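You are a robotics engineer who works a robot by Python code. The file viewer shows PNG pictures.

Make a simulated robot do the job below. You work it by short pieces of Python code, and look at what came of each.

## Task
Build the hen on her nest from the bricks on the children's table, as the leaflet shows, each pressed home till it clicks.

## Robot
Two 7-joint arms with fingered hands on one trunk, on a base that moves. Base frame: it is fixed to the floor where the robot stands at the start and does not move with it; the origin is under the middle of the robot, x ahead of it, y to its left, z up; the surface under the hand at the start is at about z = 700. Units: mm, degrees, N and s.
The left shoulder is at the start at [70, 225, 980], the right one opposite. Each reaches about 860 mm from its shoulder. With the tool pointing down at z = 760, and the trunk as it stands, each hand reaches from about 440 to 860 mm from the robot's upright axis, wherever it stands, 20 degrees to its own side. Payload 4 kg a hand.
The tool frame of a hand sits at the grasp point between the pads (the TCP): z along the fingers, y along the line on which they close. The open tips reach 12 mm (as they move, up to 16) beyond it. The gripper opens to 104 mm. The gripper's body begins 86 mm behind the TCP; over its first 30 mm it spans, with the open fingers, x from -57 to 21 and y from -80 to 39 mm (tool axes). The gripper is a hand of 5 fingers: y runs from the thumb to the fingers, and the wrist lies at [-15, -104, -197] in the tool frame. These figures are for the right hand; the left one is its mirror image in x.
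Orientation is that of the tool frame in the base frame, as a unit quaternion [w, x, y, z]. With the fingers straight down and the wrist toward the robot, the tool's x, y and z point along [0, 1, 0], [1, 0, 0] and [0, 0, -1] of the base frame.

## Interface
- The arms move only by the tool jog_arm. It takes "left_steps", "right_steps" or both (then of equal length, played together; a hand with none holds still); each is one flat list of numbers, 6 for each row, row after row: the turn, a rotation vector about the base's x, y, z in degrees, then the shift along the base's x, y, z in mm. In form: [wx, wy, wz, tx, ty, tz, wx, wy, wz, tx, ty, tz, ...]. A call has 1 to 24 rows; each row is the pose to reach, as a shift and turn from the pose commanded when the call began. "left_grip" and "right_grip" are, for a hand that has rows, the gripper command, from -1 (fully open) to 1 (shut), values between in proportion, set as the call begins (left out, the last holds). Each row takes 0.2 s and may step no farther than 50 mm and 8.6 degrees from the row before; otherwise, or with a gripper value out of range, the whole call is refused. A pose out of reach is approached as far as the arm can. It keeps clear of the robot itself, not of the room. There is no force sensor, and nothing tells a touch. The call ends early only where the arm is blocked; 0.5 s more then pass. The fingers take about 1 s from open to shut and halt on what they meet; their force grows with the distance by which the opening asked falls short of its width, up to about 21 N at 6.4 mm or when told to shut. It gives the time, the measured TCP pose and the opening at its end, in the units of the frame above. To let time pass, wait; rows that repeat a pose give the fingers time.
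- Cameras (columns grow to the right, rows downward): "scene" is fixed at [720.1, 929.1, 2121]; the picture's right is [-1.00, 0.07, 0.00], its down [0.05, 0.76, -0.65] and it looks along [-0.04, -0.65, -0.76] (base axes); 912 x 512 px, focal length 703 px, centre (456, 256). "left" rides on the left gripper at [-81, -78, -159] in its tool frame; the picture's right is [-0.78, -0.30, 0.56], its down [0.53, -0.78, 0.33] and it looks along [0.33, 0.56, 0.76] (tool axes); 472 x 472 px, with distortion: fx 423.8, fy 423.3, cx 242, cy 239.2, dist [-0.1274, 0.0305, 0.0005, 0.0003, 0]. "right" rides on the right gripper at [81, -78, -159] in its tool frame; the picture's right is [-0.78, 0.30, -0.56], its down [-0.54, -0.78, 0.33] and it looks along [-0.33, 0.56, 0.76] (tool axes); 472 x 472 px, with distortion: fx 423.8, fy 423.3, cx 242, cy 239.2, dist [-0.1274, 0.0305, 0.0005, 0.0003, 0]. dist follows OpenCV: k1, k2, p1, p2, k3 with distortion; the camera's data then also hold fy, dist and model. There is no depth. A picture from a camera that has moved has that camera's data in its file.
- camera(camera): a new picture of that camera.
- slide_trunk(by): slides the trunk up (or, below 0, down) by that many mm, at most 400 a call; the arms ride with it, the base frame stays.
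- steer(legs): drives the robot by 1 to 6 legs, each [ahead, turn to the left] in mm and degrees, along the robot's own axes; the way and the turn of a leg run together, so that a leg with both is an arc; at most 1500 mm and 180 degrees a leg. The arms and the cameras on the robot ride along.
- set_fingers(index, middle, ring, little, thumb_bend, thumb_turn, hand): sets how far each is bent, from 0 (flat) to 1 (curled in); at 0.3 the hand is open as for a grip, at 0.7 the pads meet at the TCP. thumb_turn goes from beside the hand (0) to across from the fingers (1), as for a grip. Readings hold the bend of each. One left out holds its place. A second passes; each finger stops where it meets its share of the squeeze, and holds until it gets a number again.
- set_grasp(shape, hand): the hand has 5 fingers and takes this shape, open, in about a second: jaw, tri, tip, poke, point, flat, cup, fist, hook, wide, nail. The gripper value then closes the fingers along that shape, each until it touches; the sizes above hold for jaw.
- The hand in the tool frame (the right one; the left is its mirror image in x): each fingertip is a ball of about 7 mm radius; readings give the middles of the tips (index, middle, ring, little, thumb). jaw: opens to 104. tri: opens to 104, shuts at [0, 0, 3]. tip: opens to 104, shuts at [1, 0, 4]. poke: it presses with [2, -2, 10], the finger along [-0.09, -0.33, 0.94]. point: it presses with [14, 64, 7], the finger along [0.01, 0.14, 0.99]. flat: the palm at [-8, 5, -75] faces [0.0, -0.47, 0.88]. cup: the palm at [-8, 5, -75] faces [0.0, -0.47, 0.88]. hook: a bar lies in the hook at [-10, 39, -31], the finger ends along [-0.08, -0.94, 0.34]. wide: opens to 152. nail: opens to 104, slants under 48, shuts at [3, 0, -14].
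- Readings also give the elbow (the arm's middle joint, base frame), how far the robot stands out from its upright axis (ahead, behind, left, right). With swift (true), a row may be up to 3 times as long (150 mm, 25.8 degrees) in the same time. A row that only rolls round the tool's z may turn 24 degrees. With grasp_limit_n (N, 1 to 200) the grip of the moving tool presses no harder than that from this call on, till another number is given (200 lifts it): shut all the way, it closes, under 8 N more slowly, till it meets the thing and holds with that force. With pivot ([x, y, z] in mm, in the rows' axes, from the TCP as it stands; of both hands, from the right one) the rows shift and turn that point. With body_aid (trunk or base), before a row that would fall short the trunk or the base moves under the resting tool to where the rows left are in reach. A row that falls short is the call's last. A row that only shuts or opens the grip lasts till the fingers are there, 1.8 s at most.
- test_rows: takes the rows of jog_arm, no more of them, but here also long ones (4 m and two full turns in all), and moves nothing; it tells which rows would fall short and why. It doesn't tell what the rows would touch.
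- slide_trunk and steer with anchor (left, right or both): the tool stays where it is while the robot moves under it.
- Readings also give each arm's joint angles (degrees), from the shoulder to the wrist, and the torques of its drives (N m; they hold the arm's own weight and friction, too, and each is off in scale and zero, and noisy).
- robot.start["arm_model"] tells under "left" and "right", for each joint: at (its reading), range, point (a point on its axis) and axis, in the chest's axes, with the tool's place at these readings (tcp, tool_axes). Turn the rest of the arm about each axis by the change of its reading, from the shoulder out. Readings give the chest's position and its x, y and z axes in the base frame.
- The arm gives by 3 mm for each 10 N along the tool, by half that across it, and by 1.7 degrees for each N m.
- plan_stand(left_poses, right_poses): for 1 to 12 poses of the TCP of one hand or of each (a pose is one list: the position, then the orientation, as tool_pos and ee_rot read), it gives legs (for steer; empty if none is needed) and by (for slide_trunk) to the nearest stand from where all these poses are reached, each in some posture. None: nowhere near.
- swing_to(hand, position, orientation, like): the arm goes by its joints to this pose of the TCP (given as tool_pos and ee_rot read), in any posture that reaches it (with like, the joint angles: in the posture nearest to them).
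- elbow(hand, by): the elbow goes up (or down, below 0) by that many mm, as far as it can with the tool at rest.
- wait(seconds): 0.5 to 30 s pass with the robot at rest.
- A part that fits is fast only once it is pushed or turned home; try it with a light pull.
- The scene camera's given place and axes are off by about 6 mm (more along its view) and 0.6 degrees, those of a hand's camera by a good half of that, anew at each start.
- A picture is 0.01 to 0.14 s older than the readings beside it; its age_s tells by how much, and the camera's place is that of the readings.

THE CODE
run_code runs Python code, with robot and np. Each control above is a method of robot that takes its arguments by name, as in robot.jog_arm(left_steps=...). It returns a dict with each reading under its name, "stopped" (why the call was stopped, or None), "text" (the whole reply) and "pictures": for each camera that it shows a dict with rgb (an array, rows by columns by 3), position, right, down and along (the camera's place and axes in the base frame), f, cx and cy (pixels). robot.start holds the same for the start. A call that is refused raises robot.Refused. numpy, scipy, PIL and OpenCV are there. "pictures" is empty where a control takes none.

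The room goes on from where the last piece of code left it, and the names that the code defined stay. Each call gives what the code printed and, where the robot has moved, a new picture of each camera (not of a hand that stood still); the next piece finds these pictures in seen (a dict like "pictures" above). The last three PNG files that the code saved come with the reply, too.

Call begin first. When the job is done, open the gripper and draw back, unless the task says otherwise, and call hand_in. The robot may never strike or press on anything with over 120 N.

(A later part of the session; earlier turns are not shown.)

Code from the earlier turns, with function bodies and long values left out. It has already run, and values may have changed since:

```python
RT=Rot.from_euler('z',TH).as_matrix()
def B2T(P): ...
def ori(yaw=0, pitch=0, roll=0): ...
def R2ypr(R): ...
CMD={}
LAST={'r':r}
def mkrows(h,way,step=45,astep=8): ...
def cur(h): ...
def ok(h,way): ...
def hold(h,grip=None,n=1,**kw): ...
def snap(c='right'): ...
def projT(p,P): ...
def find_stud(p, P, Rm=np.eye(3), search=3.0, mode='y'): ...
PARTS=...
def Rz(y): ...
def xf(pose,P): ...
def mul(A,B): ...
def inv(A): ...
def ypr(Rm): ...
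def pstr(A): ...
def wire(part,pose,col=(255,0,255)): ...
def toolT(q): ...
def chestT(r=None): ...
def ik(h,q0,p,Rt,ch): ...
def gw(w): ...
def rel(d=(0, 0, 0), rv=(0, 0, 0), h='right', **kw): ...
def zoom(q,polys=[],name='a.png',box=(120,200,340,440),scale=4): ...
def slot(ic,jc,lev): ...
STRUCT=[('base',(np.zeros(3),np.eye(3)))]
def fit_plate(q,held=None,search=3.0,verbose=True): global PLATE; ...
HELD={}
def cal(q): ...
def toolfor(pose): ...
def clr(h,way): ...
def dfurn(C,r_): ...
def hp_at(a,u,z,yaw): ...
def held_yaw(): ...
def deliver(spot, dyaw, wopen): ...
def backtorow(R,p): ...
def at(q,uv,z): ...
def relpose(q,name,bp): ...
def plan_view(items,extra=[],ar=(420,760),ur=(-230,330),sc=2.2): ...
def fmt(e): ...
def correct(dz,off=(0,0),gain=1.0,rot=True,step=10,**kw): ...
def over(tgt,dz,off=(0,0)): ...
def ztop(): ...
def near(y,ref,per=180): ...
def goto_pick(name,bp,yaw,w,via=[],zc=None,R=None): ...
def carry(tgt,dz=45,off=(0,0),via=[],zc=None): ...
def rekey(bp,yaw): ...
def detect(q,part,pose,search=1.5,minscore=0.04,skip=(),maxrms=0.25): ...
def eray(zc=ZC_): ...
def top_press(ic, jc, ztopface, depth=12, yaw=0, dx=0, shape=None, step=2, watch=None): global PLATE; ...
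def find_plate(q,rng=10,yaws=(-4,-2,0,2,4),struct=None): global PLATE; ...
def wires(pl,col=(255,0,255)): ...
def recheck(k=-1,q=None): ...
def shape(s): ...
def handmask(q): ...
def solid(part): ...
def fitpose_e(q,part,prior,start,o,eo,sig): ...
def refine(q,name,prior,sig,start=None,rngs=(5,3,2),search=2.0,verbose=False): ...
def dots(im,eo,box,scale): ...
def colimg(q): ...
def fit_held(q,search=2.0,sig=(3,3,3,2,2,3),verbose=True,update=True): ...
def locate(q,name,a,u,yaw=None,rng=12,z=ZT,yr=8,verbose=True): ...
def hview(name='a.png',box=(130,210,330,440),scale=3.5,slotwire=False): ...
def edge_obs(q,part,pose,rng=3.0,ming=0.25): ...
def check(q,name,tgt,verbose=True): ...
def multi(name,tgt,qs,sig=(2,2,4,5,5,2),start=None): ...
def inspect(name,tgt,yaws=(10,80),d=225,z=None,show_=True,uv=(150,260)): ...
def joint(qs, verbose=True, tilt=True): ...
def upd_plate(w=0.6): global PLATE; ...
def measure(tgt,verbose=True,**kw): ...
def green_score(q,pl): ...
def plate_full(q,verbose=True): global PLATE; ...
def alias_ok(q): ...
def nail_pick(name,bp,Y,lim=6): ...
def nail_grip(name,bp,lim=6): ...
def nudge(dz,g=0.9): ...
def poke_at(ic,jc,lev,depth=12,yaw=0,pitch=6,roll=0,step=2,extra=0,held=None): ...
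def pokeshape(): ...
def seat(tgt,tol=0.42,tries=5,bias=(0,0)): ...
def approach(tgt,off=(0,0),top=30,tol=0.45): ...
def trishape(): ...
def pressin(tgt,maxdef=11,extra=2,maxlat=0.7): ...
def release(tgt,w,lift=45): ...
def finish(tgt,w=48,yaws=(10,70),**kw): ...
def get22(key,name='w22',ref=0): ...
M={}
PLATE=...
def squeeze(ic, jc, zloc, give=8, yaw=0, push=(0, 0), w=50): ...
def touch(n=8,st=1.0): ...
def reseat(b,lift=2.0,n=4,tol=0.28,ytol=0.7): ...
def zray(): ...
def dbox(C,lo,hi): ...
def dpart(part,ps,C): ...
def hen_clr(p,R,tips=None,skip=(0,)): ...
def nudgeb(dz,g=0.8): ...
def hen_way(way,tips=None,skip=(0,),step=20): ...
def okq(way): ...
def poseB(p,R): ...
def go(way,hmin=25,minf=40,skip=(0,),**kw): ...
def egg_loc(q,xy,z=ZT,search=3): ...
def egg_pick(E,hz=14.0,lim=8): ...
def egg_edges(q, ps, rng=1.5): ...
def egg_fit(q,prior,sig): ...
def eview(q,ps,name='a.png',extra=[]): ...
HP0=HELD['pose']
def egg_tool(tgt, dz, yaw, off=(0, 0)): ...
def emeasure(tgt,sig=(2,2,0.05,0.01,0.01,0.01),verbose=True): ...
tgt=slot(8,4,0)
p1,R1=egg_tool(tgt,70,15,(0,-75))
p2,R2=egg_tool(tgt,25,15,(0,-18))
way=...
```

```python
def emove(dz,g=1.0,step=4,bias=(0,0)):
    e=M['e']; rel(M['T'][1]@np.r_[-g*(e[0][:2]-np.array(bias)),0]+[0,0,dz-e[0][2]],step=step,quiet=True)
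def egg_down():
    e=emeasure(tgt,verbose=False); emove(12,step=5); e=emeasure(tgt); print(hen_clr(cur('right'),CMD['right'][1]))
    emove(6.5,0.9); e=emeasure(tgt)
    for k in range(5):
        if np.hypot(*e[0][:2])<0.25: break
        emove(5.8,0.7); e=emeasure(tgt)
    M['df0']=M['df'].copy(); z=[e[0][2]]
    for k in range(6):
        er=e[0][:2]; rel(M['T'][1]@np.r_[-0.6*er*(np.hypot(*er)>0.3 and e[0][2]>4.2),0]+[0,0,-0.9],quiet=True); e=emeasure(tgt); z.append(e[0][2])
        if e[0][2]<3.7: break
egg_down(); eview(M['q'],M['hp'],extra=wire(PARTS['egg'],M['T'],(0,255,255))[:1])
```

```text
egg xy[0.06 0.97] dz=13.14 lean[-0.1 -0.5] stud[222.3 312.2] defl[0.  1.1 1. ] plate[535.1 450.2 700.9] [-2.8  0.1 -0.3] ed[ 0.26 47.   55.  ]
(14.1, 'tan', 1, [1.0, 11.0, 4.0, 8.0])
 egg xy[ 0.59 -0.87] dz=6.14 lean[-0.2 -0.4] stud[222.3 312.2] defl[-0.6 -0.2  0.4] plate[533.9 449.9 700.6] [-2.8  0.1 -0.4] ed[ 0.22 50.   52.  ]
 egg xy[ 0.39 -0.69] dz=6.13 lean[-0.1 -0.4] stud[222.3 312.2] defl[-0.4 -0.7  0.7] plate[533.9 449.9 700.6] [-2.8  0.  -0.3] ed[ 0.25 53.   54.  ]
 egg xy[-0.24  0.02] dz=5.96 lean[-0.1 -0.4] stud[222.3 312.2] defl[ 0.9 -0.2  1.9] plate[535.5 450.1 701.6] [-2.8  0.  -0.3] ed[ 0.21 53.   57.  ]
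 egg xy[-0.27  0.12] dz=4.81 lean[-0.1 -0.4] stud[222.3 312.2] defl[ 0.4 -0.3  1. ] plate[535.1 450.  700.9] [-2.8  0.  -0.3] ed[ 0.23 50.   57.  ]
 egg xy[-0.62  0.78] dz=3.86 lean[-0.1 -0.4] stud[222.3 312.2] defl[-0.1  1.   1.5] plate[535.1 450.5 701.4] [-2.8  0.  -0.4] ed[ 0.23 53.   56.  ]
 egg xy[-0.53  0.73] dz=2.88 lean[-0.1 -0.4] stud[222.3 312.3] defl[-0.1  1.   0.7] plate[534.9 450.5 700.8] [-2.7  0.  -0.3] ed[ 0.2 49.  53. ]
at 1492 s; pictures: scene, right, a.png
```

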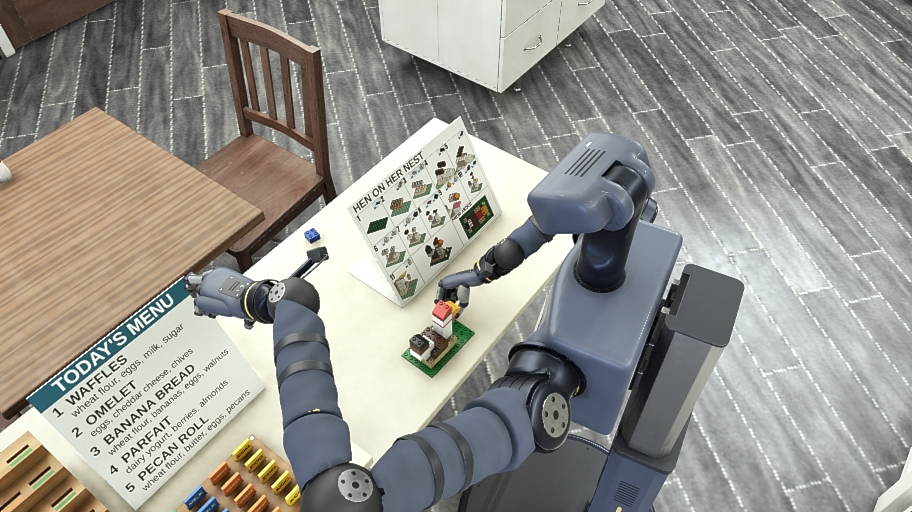

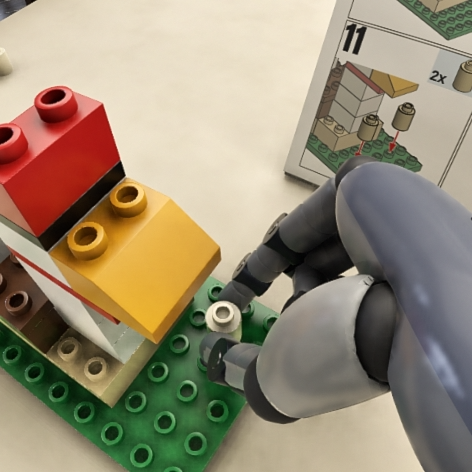

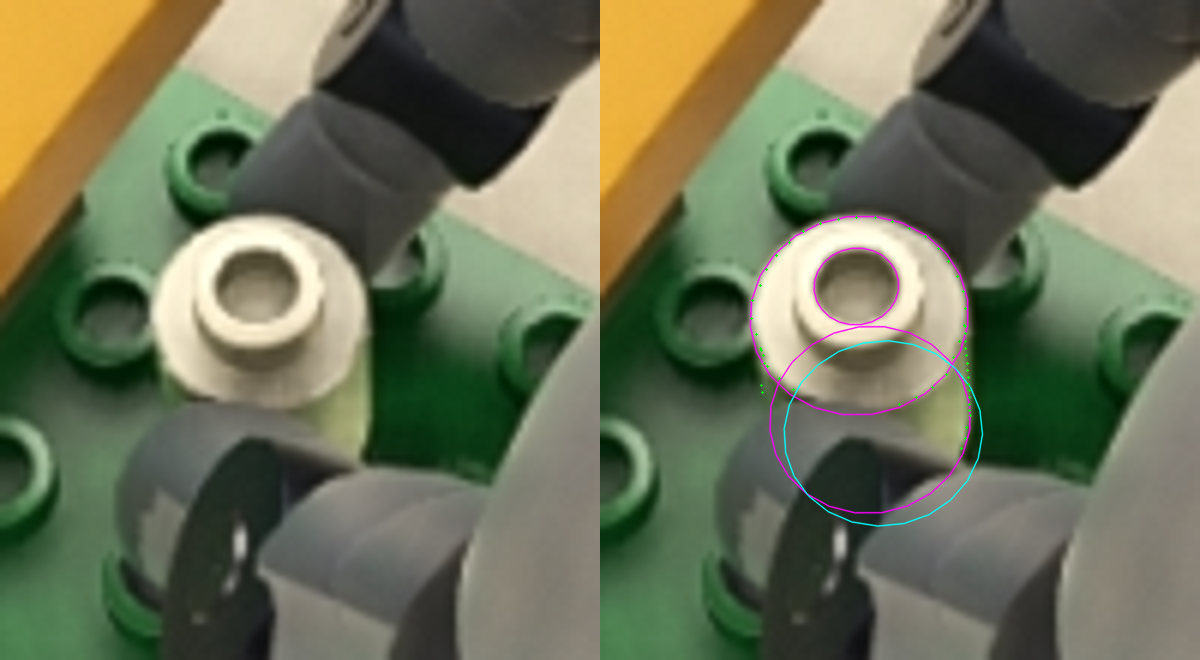

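```python
eb=np.array([0.3,0.2])
def ecentre(dz,tol=0.25,n=6):
    e=M['e']
    for k in range(n):
        er=e[0][:2]-eb
        if np.hypot(*er)<tol: break
        rel(M['T'][1]@np.r_[-0.7*er,0]+[0,0,np.clip(dz-e[0][2],-0.4,0.6)],quiet=True); e=emeasure(tgt)
ecentre(3.3)
M['df0']=M['df'].copy()
for k in range(3):
    rel([0,0,-0.8],quiet=True); e=emeasure(tgt)
    if np.hypot(*(e[0][:2]-eb))>0.5: break
```

```text
egg xy[ 0.52 -0.06] dz=3.85 lean[-0.1 -0.4] stud[222.3 312.2] defl[0.1 0.3 1.3] plate[534.7 450.3 700.8] [-2.8  0.  -0.3] ed[ 0.23 51.   54.  ]
 egg xy[0.31 0.02] dz=2.77 lean[-0.1 -0.4] stud[222.3 312.2] defl[-0.3 -0.5  0.5] plate[534.3 449.5 700.6] [-2.7 -0.  -0.4] ed[ 0.24 52.   57.  ]
 egg xy[ 0.39 -0.02] dz=2.81 lean[-0.1 -0.4] stud[222.3 312.2] defl[-0.2 -0.5  1.3] plate[534.3 449.6 700.5] [-2.7  0.  -0.4] ed[ 0.21 50.   55.  ]
 egg xy[0.46 0.53] dz=1.85 lean[-0.1 -0.5] stud[222.5 312.2] defl[0.2 0.2 0.7] plate[534.7 449.9 700.4] [-2.8  0.1 -0.3] ed[ 0.19 47.   53.  ]
 egg xy[0.66 0.65] dz=1.40 lean[-0.1 -0.5] stud[222.4 311.8] defl[0.2 0.3 1.2] plate[534.6 449.9 700.4] [-2.8  0.1 -0.3] ed[ 0.29 53.   58.  ]
at 1495 s; pictures: scene
```

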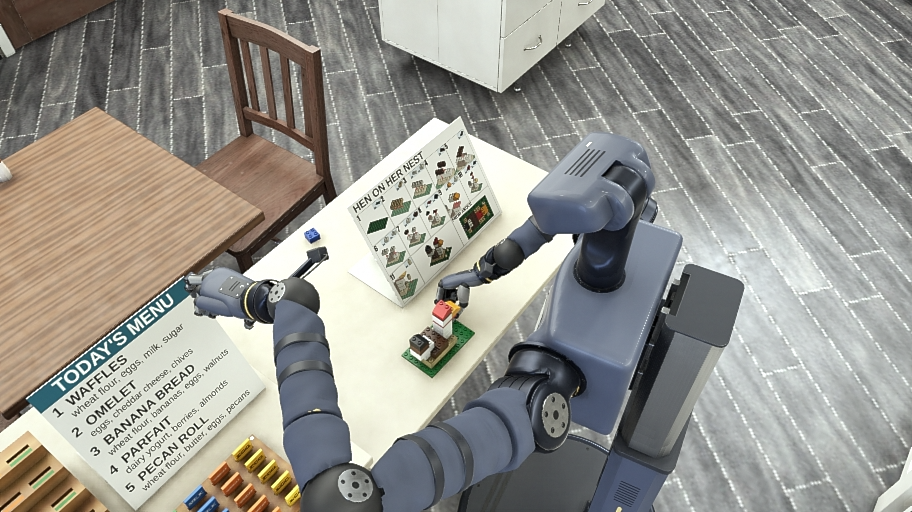

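```python
def ezray():
    e=M['e']; C=xf(inv(M['T']),B2T(M['q']['position'])); P=xf(e,np.array([0,0,23.7])); d=P-C; d=d/d[2]
    t=-(P[:2]@d[:2])/(d[:2]@d[:2]); return round(float(e[0][2]+t),2),round(float(d[0]*P[1]-d[1]*P[0])/float(np.linalg.norm(d[:2])),2)
print(ezray())
for k in range(7):
    rel([0,0,-1.0],quiet=True); e=emeasure(tgt); g=M['df'][2]-M['df0'][2]; zr=ezray(); print('   give',round(g,1),zr)
    if g>3.2 or abs(zr[1])>0.9: break
e=emeasure(tgt,(2,2,0.05,4,4,0.01)); eview(M['q'],M['hp'],extra=wire(PARTS['egg'],M['T'],(0,255,255)))
```

```text
(2.93, 0.03)
 egg xy[0.99 0.06] dz=1.06 lean[-0.1 -0.5] stud[222.8 311.7] defl[ 1.1 -1.   2.5] plate[535.3 449.4 701.1] [-2.8  0.1 -0.3] ed[ 0.37 38.   44.  ]
   give 2.0 (2.37, 0.71)
 egg xy[1.07 0.1 ] dz=-0.18 lean[-0.1 -0.5] stud[222.7 311.5] defl[-0.4 -0.3  2.7] plate[533.7 450.1 701.6] [-2.8  0.1 -0.2] ed[ 0.31 36.   43.  ]
   give 2.3 (1.28, 0.73)
 egg xy[1.06 0.14] dz=-1.36 lean[-0.1 -0.5] stud[222.7 311.5] defl[ 0.  -0.2  1.4] plate[534.1 450.1 700.4] [-2.7  0.1 -0.3] ed[ 0.27 36.   44.  ]
   give 1.0 (0.13, 0.7)
 egg xy[1.06 0.27] dz=-1.54 lean[-0.1 -0.5] stud[222.6 311.5] defl[ 0.1 -0.2  2.2] plate[534.2 450.1 700.4] [-2.7  0.1 -0.3] ed[ 0.26 33.   46.  ]
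   give 1.8 (0.09, 0.6)
 egg xy[0.79 0.8 ] dz=-1.91 lean[-0.2 -0.5] stud[221.9 311.4] defl[0.3 0.4 2.9] plate[534.6 450.1 700.5] [-2.7  0.  -0.3] ed[ 0.17 51.   54.  ]
   give 2.4 (-0.07, 0.01)
 egg xy[0.77 0.83] dz=-1.94 lean[-0.3 -0.6] stud[221.9 311. ] defl[0.1 0.3 4.3] plate[534.7 450.  700.9] [-2.7  0.1 -0.3] ed[ 0.13 51.   52.  ]
   give 3.8 (-0.21, -0.03)
 egg xy[0.64 0.8 ] dz=-1.95 lean[ 0.1 -0.5] stud[221.9 311. ] defl[0.1 0.3 4.3] plate[534.7 450.  700.9] [-2.7  0.1 -0.3] ed[ 0.11 51.   52.  ]
at 1498 s; pictures: scene, right, a.png
```

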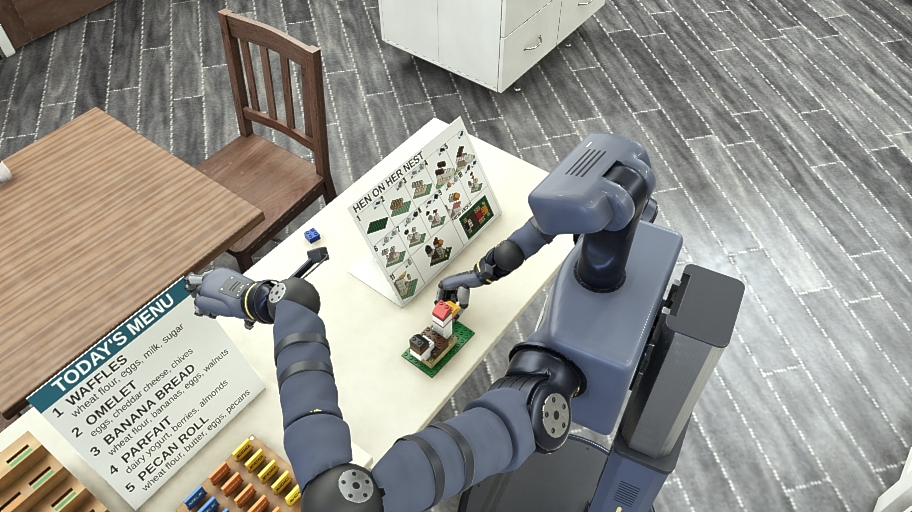

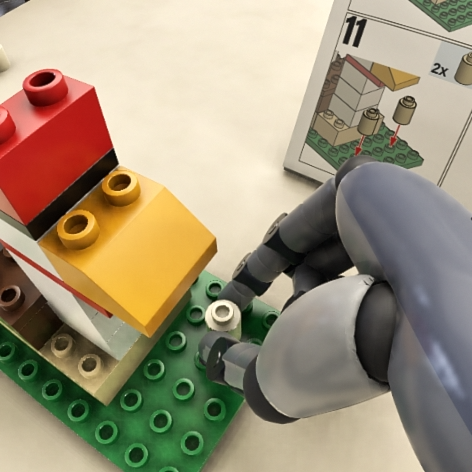

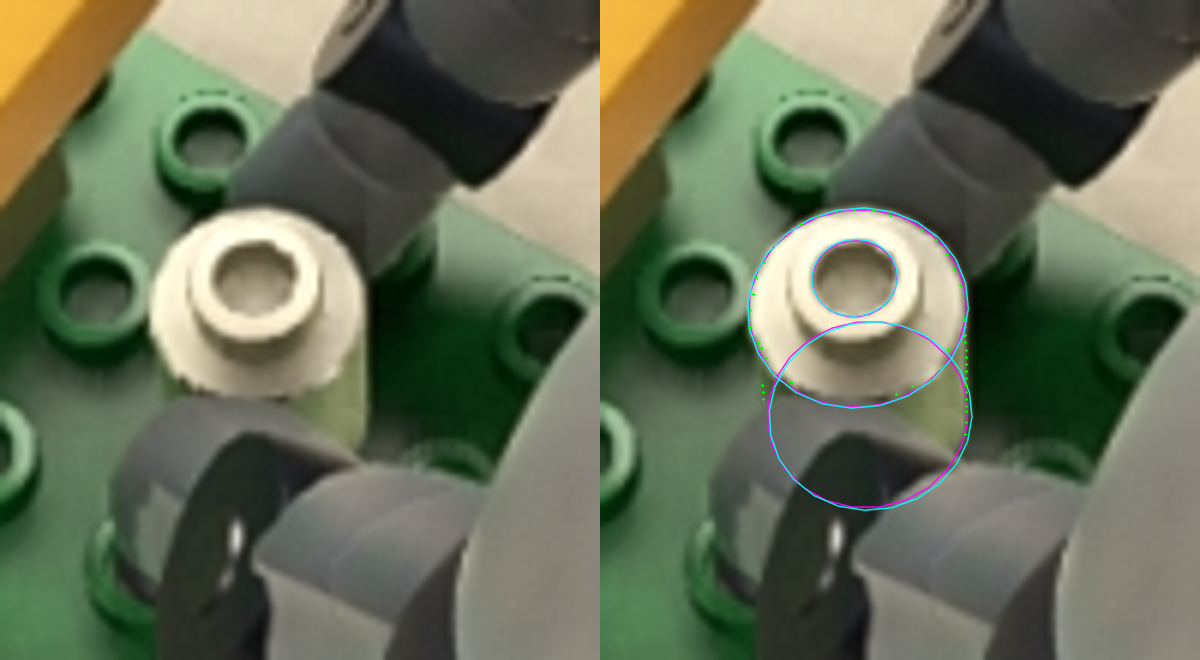

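```python
def egg_release():
    rel([0,0,max(0,M['df'][2]-M['df0'][2]-0.8)],step=1.5,quiet=True); hold('right',gw(30))
    rel(PLATE[1]@[0,-8,12],step=5,quiet=True); rel(PLATE[1]@[0,-22,14],step=8,quiet=True)
def egg_check(tgt,qs=None):
    q=cal(snap()); pl=fit_plate(q,(PARTS['egg'],mul(PLATE,tgt)),verbose=False); T=mul(pl,tgt); M['pl']=pl; upd_plate()
    d=find_stud(q,xf(T,np.array([0,0,23.7])),T[1],2,'y'); C=B2T(q['position']); P=np.r_[at(q,d['uv'],T[0][2]+23.7),T[0][2]+23.7]
    L=xf(inv(T),P); v=xf(inv(T),P)-xf(inv(T),C); v/=v[2]; t=-(L[:2]@v[:2])/(v[:2]@v[:2]); print(' egg stud off',L[:2].round(2),'ray',v[:2].round(2),'=> gap',round(t+L[2]-23.7,2),'score',round(d['score'],2)); return q,T
egg_release(); STRUCT.append(('egg',tgt)); q,T=egg_check(tgt)
c=projT(q,T[0]+[0,0,10])[0].astype(int); zoom(q,wire(PARTS['egg'],T,(0,255,255)),'a.png',(c[0]-50,c[1]-50,c[0]+50,c[1]+50),6)
```

```text
egg stud off [-0.18 -0.16] ray [-0.34 -0.43] => gap -0.43 score 0.26
at 1502 s; pictures: scene, right, a.png
```

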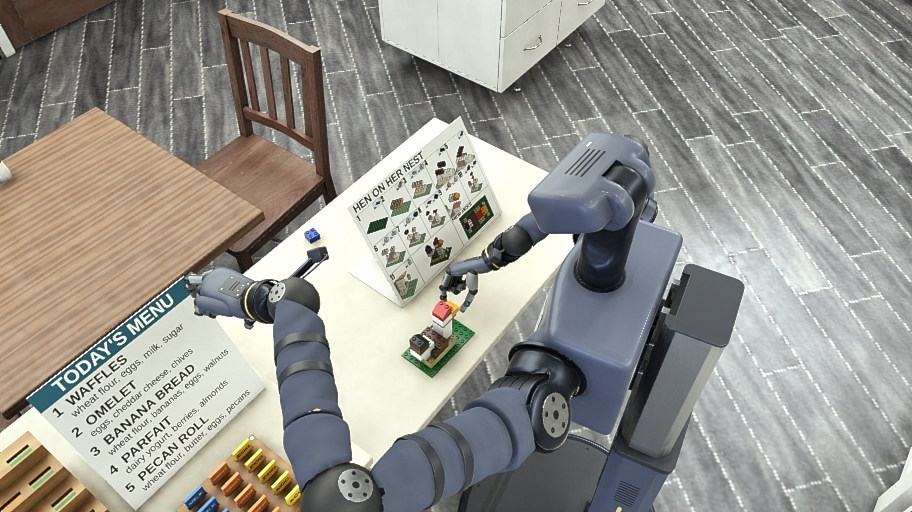

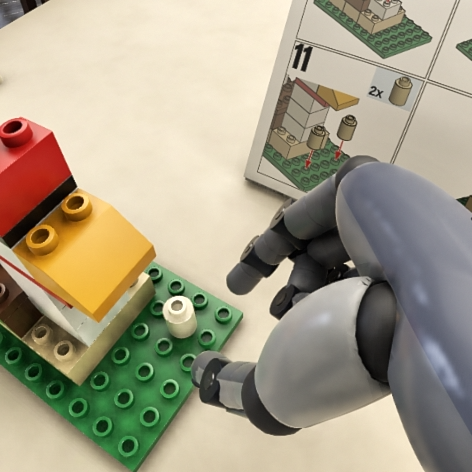

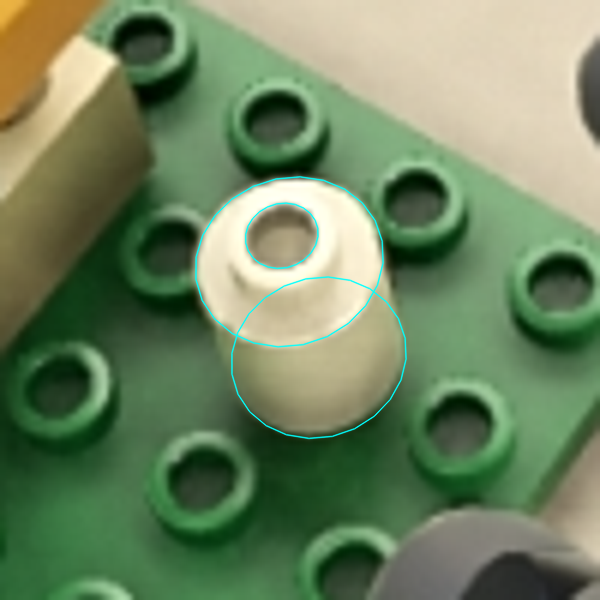

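```python
zoom(q,[],'b.png',(260,30,430,200),5)
RU=ori(5)
way=[(np.r_[553,315,793],None),(np.r_[580,335,885],None),(np.r_[590,480,895],ori(10,0,15)),(np.r_[660,650,860],RU),(np.r_[672,686,770],RU)]
print(ok('right',way),clr('right',way),hen_way(way))
for w in way:
    hc=hen_way([w]); go([w],hmin=20,step=20); print(cur('right'),hc,B2T(LAST['r']['right_elbow']))
hold('right',gw(34)); q=cal(snap()); E=egg_loc(q,(672,688.8),search=4)
c=projT(q,np.r_[E,712])[0].astype(int); zoom(q,wire(PARTS['egg'],(np.r_[E,700],np.eye(3))),'a.png',(c[0]-35,c[1]-35,c[0]+35,c[1]+35),8)
```

```text
True ((63.1, 6, 0, 25), (66.8, 7, 24)) (32.0, 'egg', 19, -2, 0)
[553. 315. 793.] (32.0, 'egg', 19, -2, 0) [ 329.9   -39.51 1124.8 ]
[580. 335. 885.] (59.4, 'oslope', 15, -2, 0) [ 331.12  -41.24 1157.4 ]
[590. 480. 895.] (45.4, 'rslope', 18, 2, 4) [ 487.53   83.27 1076.2 ]
[660. 650. 860.] (64.2, 'rslope', 18, 2, 0) [ 542.43  316.78 1067.8 ]
[672. 686. 770.] (121.7, 'rslope', 18, 23, 4) [ 515.85  368.38 1033.6 ]
  egg [671.68 688.43] score 0.33 r 2.87 rms 0.07
at 1512 s; pictures: scene, right, b.png, a.png
```

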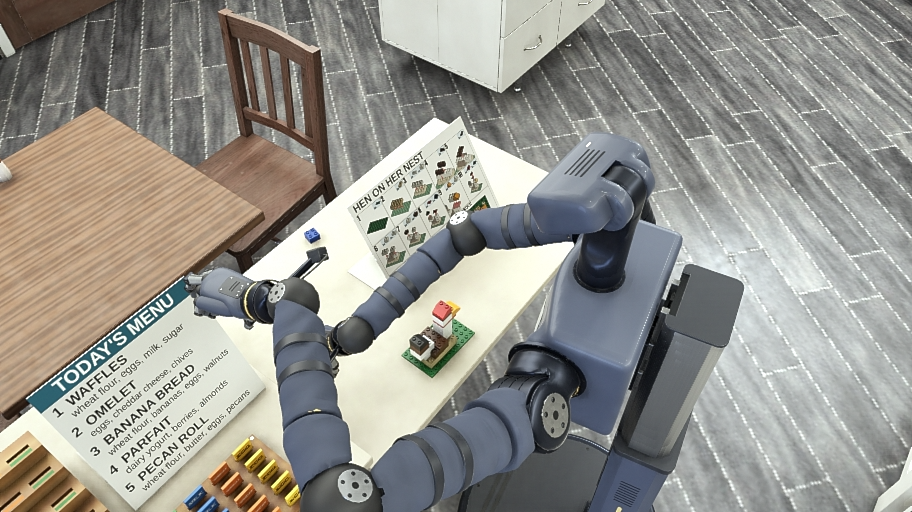

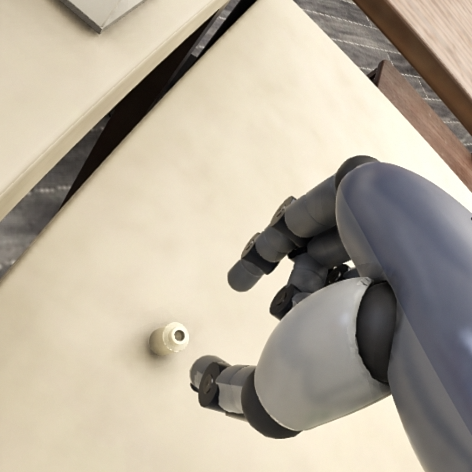

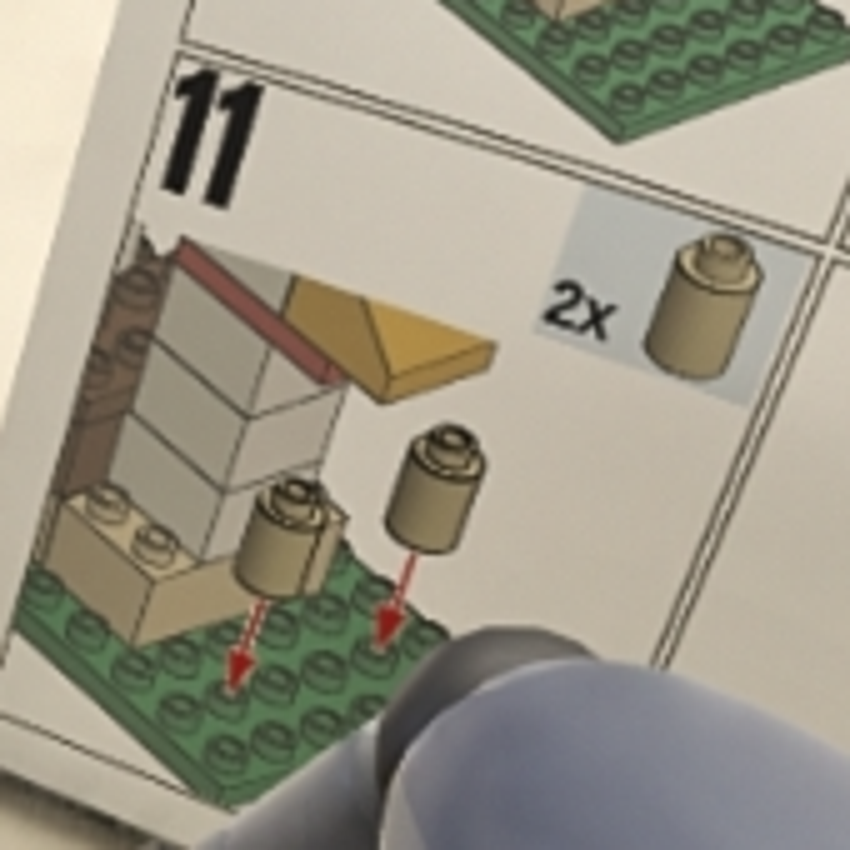

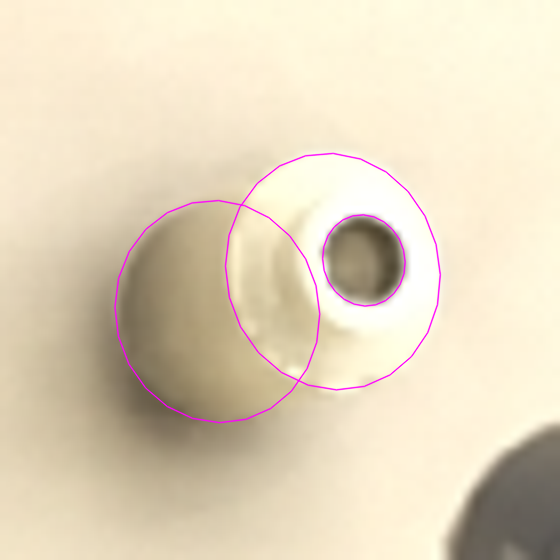

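```python
for yaw in (-10,5,20,30):
    R=ori(yaw,0,36); way=[(np.r_[672,686,770],R),(np.r_[E,716],R)]
    print(yaw,okq(way),clr('right',way),hen_way(way))
```

```text
-10 True ((164.7, 8, 7, 8), (72.9, 2, 7)) (16.9, 'rslope', 18, 21, 7)
5 True ((155.9, 10, 7, 8), (70.0, 7, 0)) (13.9, 'rslope', 18, 20, 7)
20 True ((121.8, 19, 7, 8), (58.4, 0, 7)) (22.3, 'rslope', 18, 20, 7)
30 True ((100.9, 19, 8, 9), (51.0, 0, 8)) (41.1, 'rslope', 18, 20, 8)
at 1512 s; pictures: scene
```

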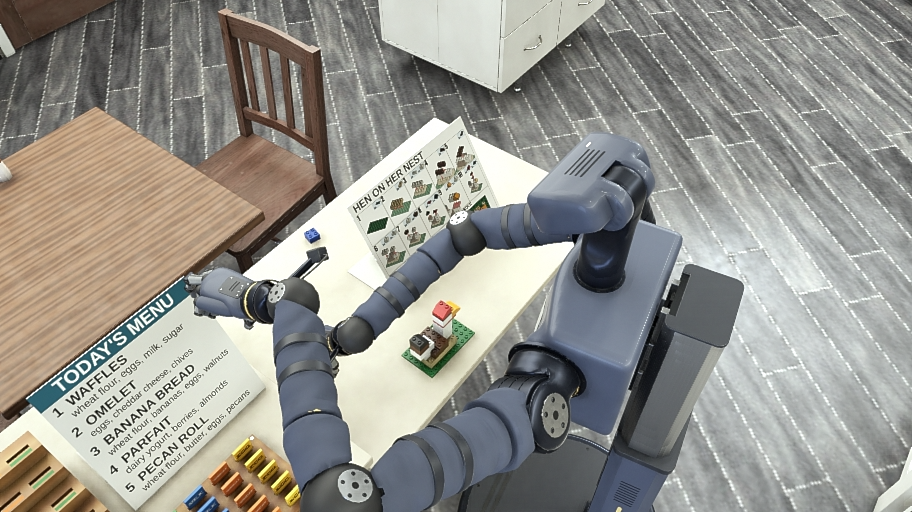

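```python
go([(np.r_[E,742],RU)],step=10)
E=egg_pick(E); r=hold('right',1,grasp_limit_n=7); q=cal(snap()); E2=egg_loc(q,E); print(r['right_width'])
b0=(np.r_[E2,700],np.eye(3)); HELD.update(name='egg',pose=mul(inv(toolT(q)),b0)); zt=toolT(q)[0][2]
rel([0,0,18],step=6,quiet=True); q=cal(snap()); f=egg_fit(q,mul(toolT(q),HELD['pose']),(2,2,0.05,0.01,0.01,0.01)); print(pstr(f),LAST['r']['right_width'],M['suv']); eview(q,f)
```

```text
egg [671.53 689.56] score 0.44 r 2.94 rms 0.06
  egg [672.95 689.41] score 0.43 r 2.92 rms 0.06
  egg [671.83 688.27] score 0.39 r 2.94 rms 0.08
  egg [672.2  687.98] score 0.4 r 2.95 rms 0.07
  egg [672.65 688.54] score 0.4 r 2.94 rms 0.08
 tips-egg [-1.4   0.34 13.85]
  egg [673.86 688.7 ] score 0.36 r 2.93 rms 0.1
11.3
[673.31 690.55 718.75] ypr[-0.   -0.   -0.01] 10.8 [238.91 314.08]
at 1519 s; pictures: scene, right, a.png
```

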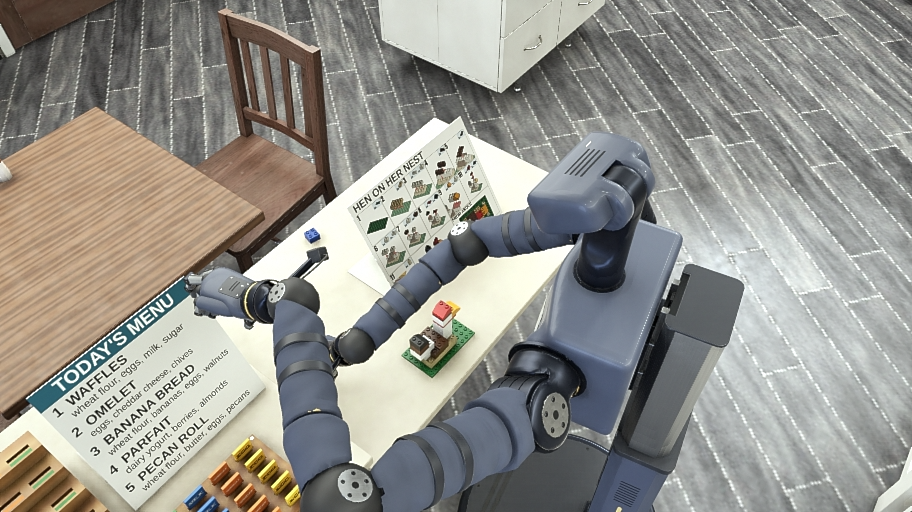

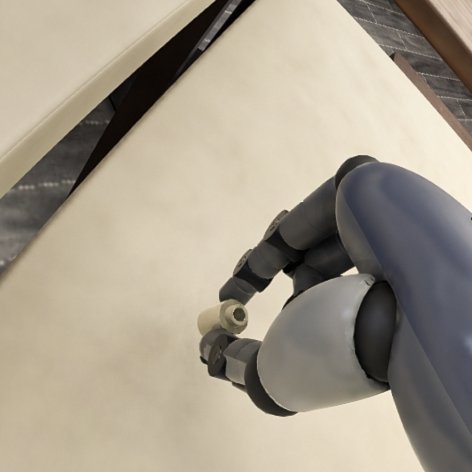

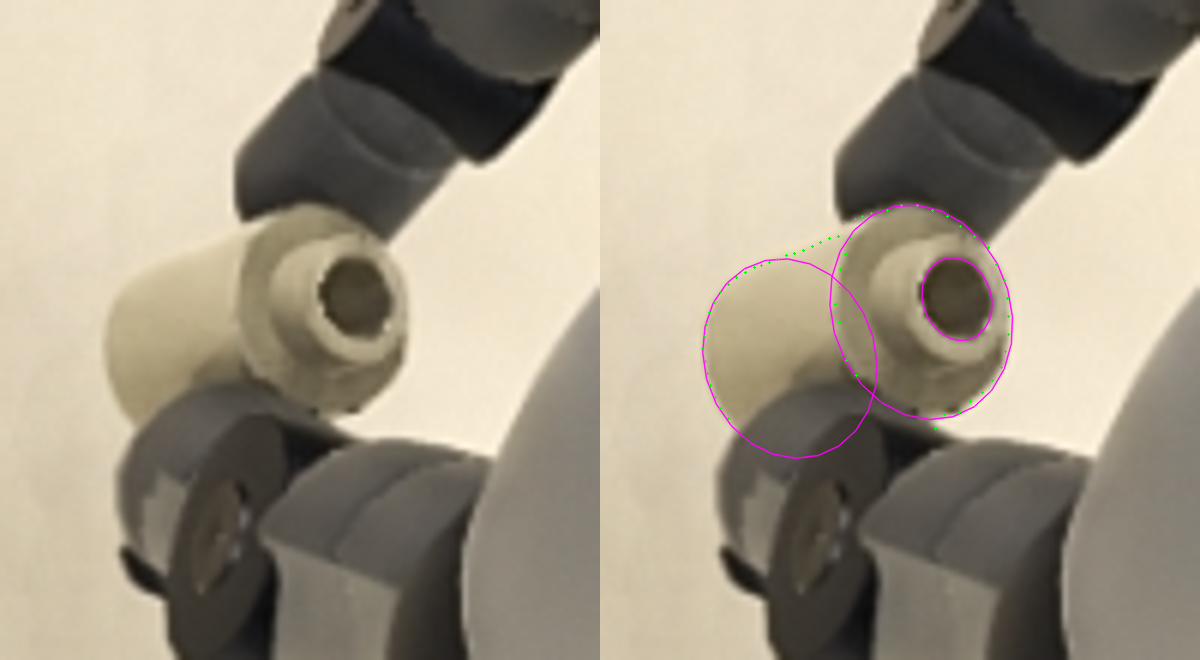

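```python
way=[(np.r_[665,670,800],None),(np.r_[640,620,885],None),(np.r_[590,470,890],ori(15)),(np.r_[570,300,880],ori(15)),(np.r_[550,270,790],ori(5)),(np.r_[550,270,zt+12],ori(5))]
print(ok('right',way),clr('right',way),hen_way(way))
for w in way: go([w],hmin=25,step=20)
for k in range(2):
    q=cal(snap()); dz=zt-0.4-toolT(q)[0][2]
    if abs(dz)>0.3: rel([0,0,dz],step=3,quiet=True)
q=cal(snap()); f=egg_fit(q,mul(toolT(q),HELD['pose']),(2,2,0.05,3,3,0.01)); print(pstr(f),toolT(q)[0][2],zt,M['suv'])
hold('right',gw(34)); q=cal(snap()); E=egg_loc(q,f[0][:2]); rel([0,0,40],step=10,quiet=True); q=cal(snap()); E=egg_loc(q,E)
```

```text
True ((60.2, 1, 28, 29), (70.0, 7, 0)) (43.2, 'rslope', 18, 2, 20)
[552.   270.79 698.95] ypr[-0.15  0.07  0.46] 716.3073968903283 717.351193014592 [238.22 313.69]
  egg [550.66 270.99] score 0.36 r 2.95 rms 0.05
  egg [551.33 270.78] score 0.38 r 2.9 rms 0.07
at 1534 s; pictures: scene, right
```

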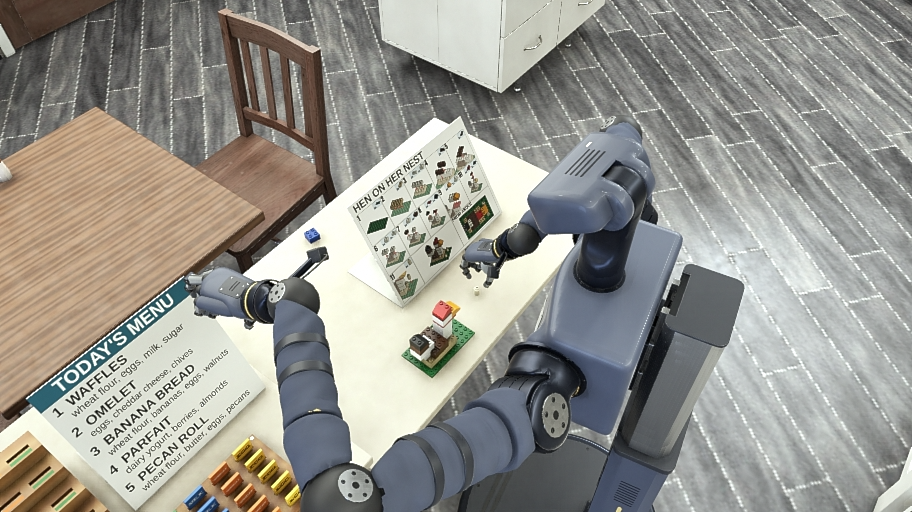

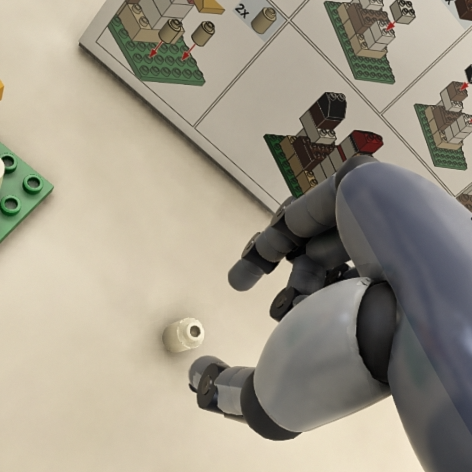

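```python
tgt=slot(8,1,0); py=ypr(PLATE[1])[0]; P=xf(PLATE,tgt[0])+[0,0,16]
for yaw in (-20,-12):
    R=ori(py+yaw,0,36); way=[(np.r_[E[0],E[1]-5,770],R),(np.r_[E,716],R),(np.r_[E,750],R),(P+[0,-20,25],R),(P+[0,0,12],R),(P-[0,0,5],R)]
    print(yaw,ok('right',way),clr('right',way),hen_way(way))
    qd=LAST['r']['right_joint angles']
    for p_,R_ in mkrows('right',way,25,8): qd,e_,P_=ik('right',qd,B2T(p_),RT.T@R_,chestT())
    print(np.round(qd))
print([j['range'] for j in robot.start['arm_model']['right']['joints']] if 'joints' in robot.start['arm_model']['right'] else robot.start['arm_model']['right'])
```

```text
-20 True ((57.7, 0, 8, 18), (98.9, 18, 8)) (9.4, 'egg', 19, -2, 18)
[ 27.  54. -95. 122. -30. -68. 150.]
-12 True ((55.0, 6, 8, 18), (96.9, 18, 8)) (5.3, 'egg', 19, 7, 19)
[ 28.  58. -95. 122. -30. -58. 147.]
{'at': [60.25, 34.36, -20.13, 108.62, 43.44, -115.11, 29.73], 'range': [[-66.0, 170.0], [-23.0, 147.0], [-147.0, 147.0], [2.0, 144.0], [-164.0, 164.0], [-115.0, 115.0], [-172.0, 172.0]], 'point': [[69.8, -155.0, 0.1], [69.8, -225.0, 0.1], [140.8, -280.9, -40.5], [319.1, -405.6, -120.7], [373.6, -369.9, -43.3], [452.1, -275.1, 127.9], [485.2, -275.1, 84.0]], 'axis': [[0.0, -1.0, 0.0], [-0.4961, 0.0, -0.8683], [0.7168, -0.5643, -0.4096], [-0.2894, -0.7751, 0.5616], [0.3723, 0.4494, 0.8121], [0.3962, -0.8682, 0.2988], [0.602, -0.0001, -0.7985]], 'slides': [False, False, False, False, False, False, False], 'tcp': [556.6, -260.2, -69.4], 'tool_axes': [[-0.0003, 1.0, -0.0003], [1.0, 0.0003, 0.0002], [0.0002, -0.0003, -1.0]]}
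at 1534 s; pictures: scene
```

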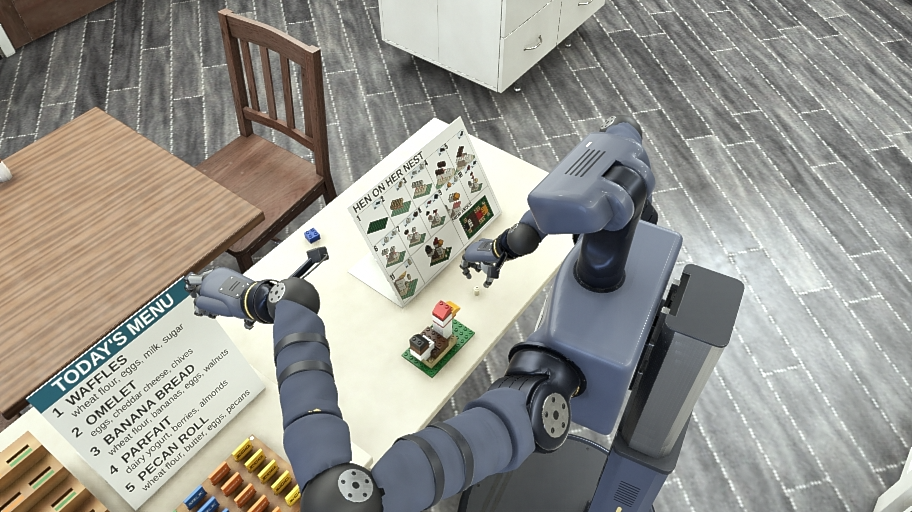

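```python
RE=ori(py-20,0,36)
go([(np.r_[E[0],E[1]-3,770],None),(np.r_[E[0],E[1]-3,768],RE),(np.r_[E,742],RE)],step=12)
E=egg_pick(E)
r=hold('right',1,grasp_limit_n=7); r=hold('right',1,grasp_limit_n=12); hold('right',None,2); q=cal(snap()); E2=egg_loc(q,E,search=3); bp=(np.r_[E2,700],np.eye(3))
f=egg_fit(q,bp,(2,2,0.05,4,4,0.01)); print('at 12N',pstr(f),M['st'],M['suv'],r['right_width'],xf(toolT(q),np.array(r['right_fingertips'])[[0,4]])-bp[0])
b0=egg_fit(q,bp,(2,2,0.05,0.01,0.01,0.01)); HELD.update(name='egg',pose=mul(inv(toolT(q)),b0),hand='right',sig=None); print(HELD['pose'][0],HP0[0]); eview(q,b0)
```

```text
egg [551.13 270.53] score 0.23 r 2.98 rms 0.05
  egg [551.11 270.17] score 0.24 r 3.03 rms 0.07
  egg [550.9  269.36] score 0.24 r 2.97 rms 0.08
  egg [550.71 269.44] score 0.25 r 2.99 rms 0.05
  egg [550.71 269.44] score 0.24 r 2.98 rms 0.05
 tips-egg [ 0.16 -0.38 13.62]
  egg [551.33 269.73] score 0.25 r 2.98 rms 0.05
at 12N [550.51 270.06 699.99] ypr[0.02 3.13 0.82] (0.17633248701322057, 52, 54) [221.19 312.58] 11.6 [[ 10.72  -4.13  13.51]
 [-13.25   3.35  13.83]]
[-6.44 -0.61 15.37] [-6.95 -0.35 15.  ]
at 1544 s; pictures: scene, right, a.png
```

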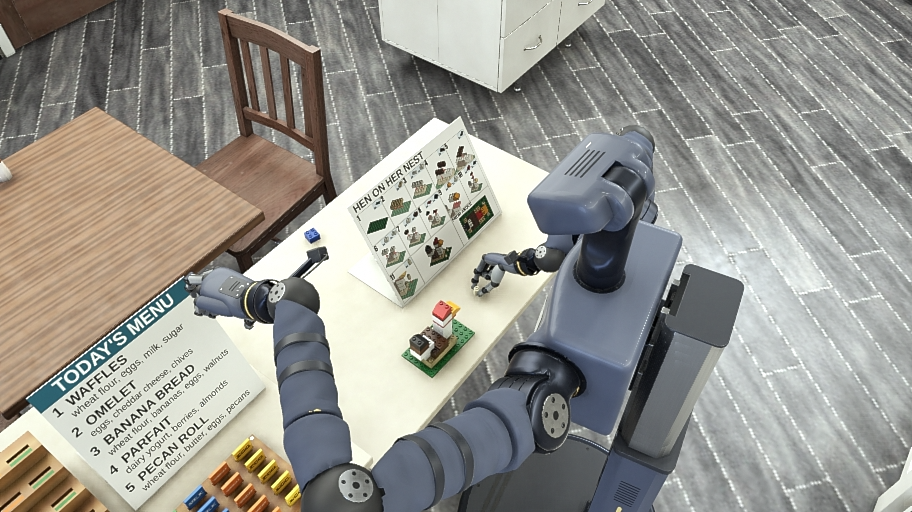

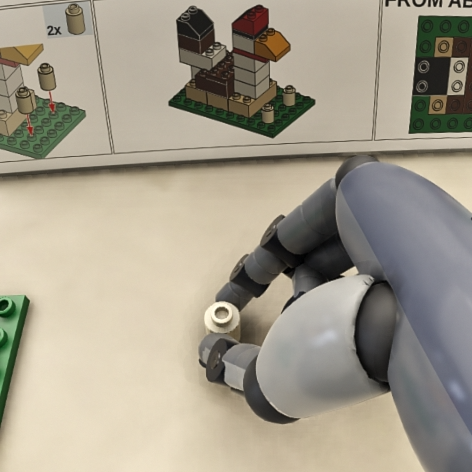

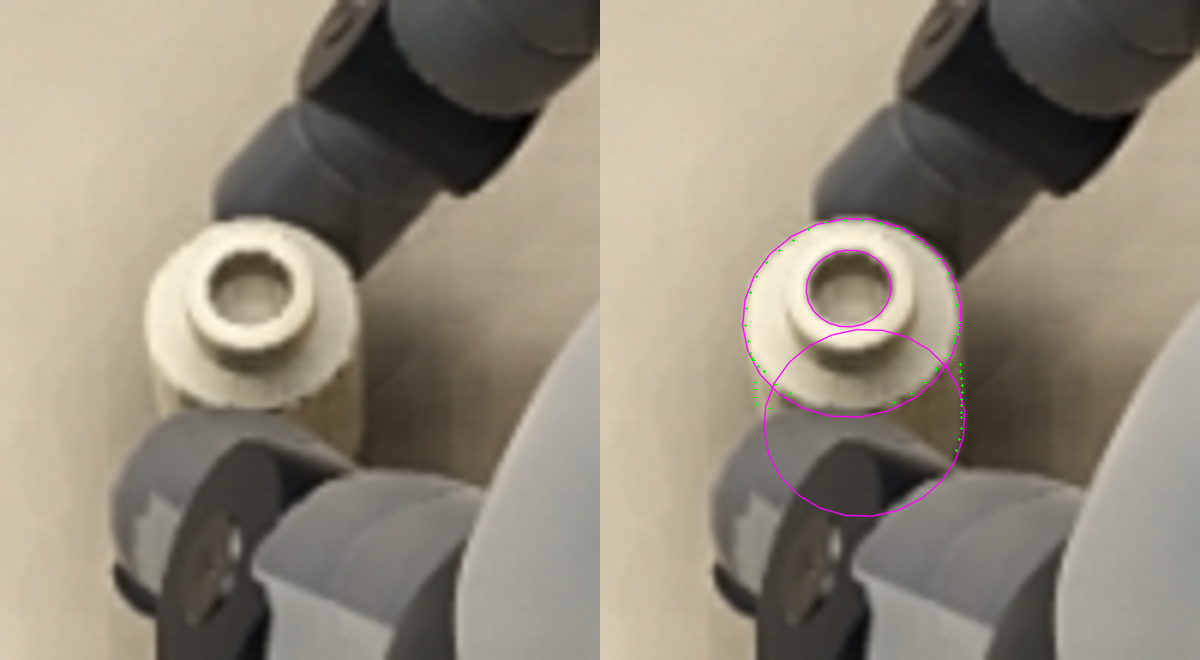

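```python
QLEAF=q
rel([0,0,22],step=6,quiet=True)
p2,R2=egg_tool(tgt,22,-20,(0,-10)); way=[(np.r_[520,320,752],R2),(p2,R2)]
print(hen_way(way)); go(way,hmin=12,step=15)
e=emeasure(tgt); print(alias_ok(M['q'])); e=emeasure(tgt,(2,2,0.05,4,4,0.01)); eview(M['q'],M['hp'],extra=wire(PARTS['egg'],M['T'],(0,255,255))[:1])
```

```text
(24.6, 'egg', 19, -2, 7)
 egg xy[-0.04 -9.52] dz=21.56 lean[-0.1 -0.3] stud[220.4 313. ] defl[0.2 0.8 0.7] plate[535.1 450.4 700.7] [-2.9  0.2 -0.3] ed[ 0.24 47.   53.  ]
True
 egg xy[-0.48 -9.55] dz=21.56 lean[ 1.2 -0.1] stud[220.4 313. ] defl[0.2 0.8 0.7] plate[535.1 450.4 700.7] [-2.9  0.2 -0.3] ed[ 0.21 46.   53.  ]
at 1549 s; pictures: scene, right, a.png
```

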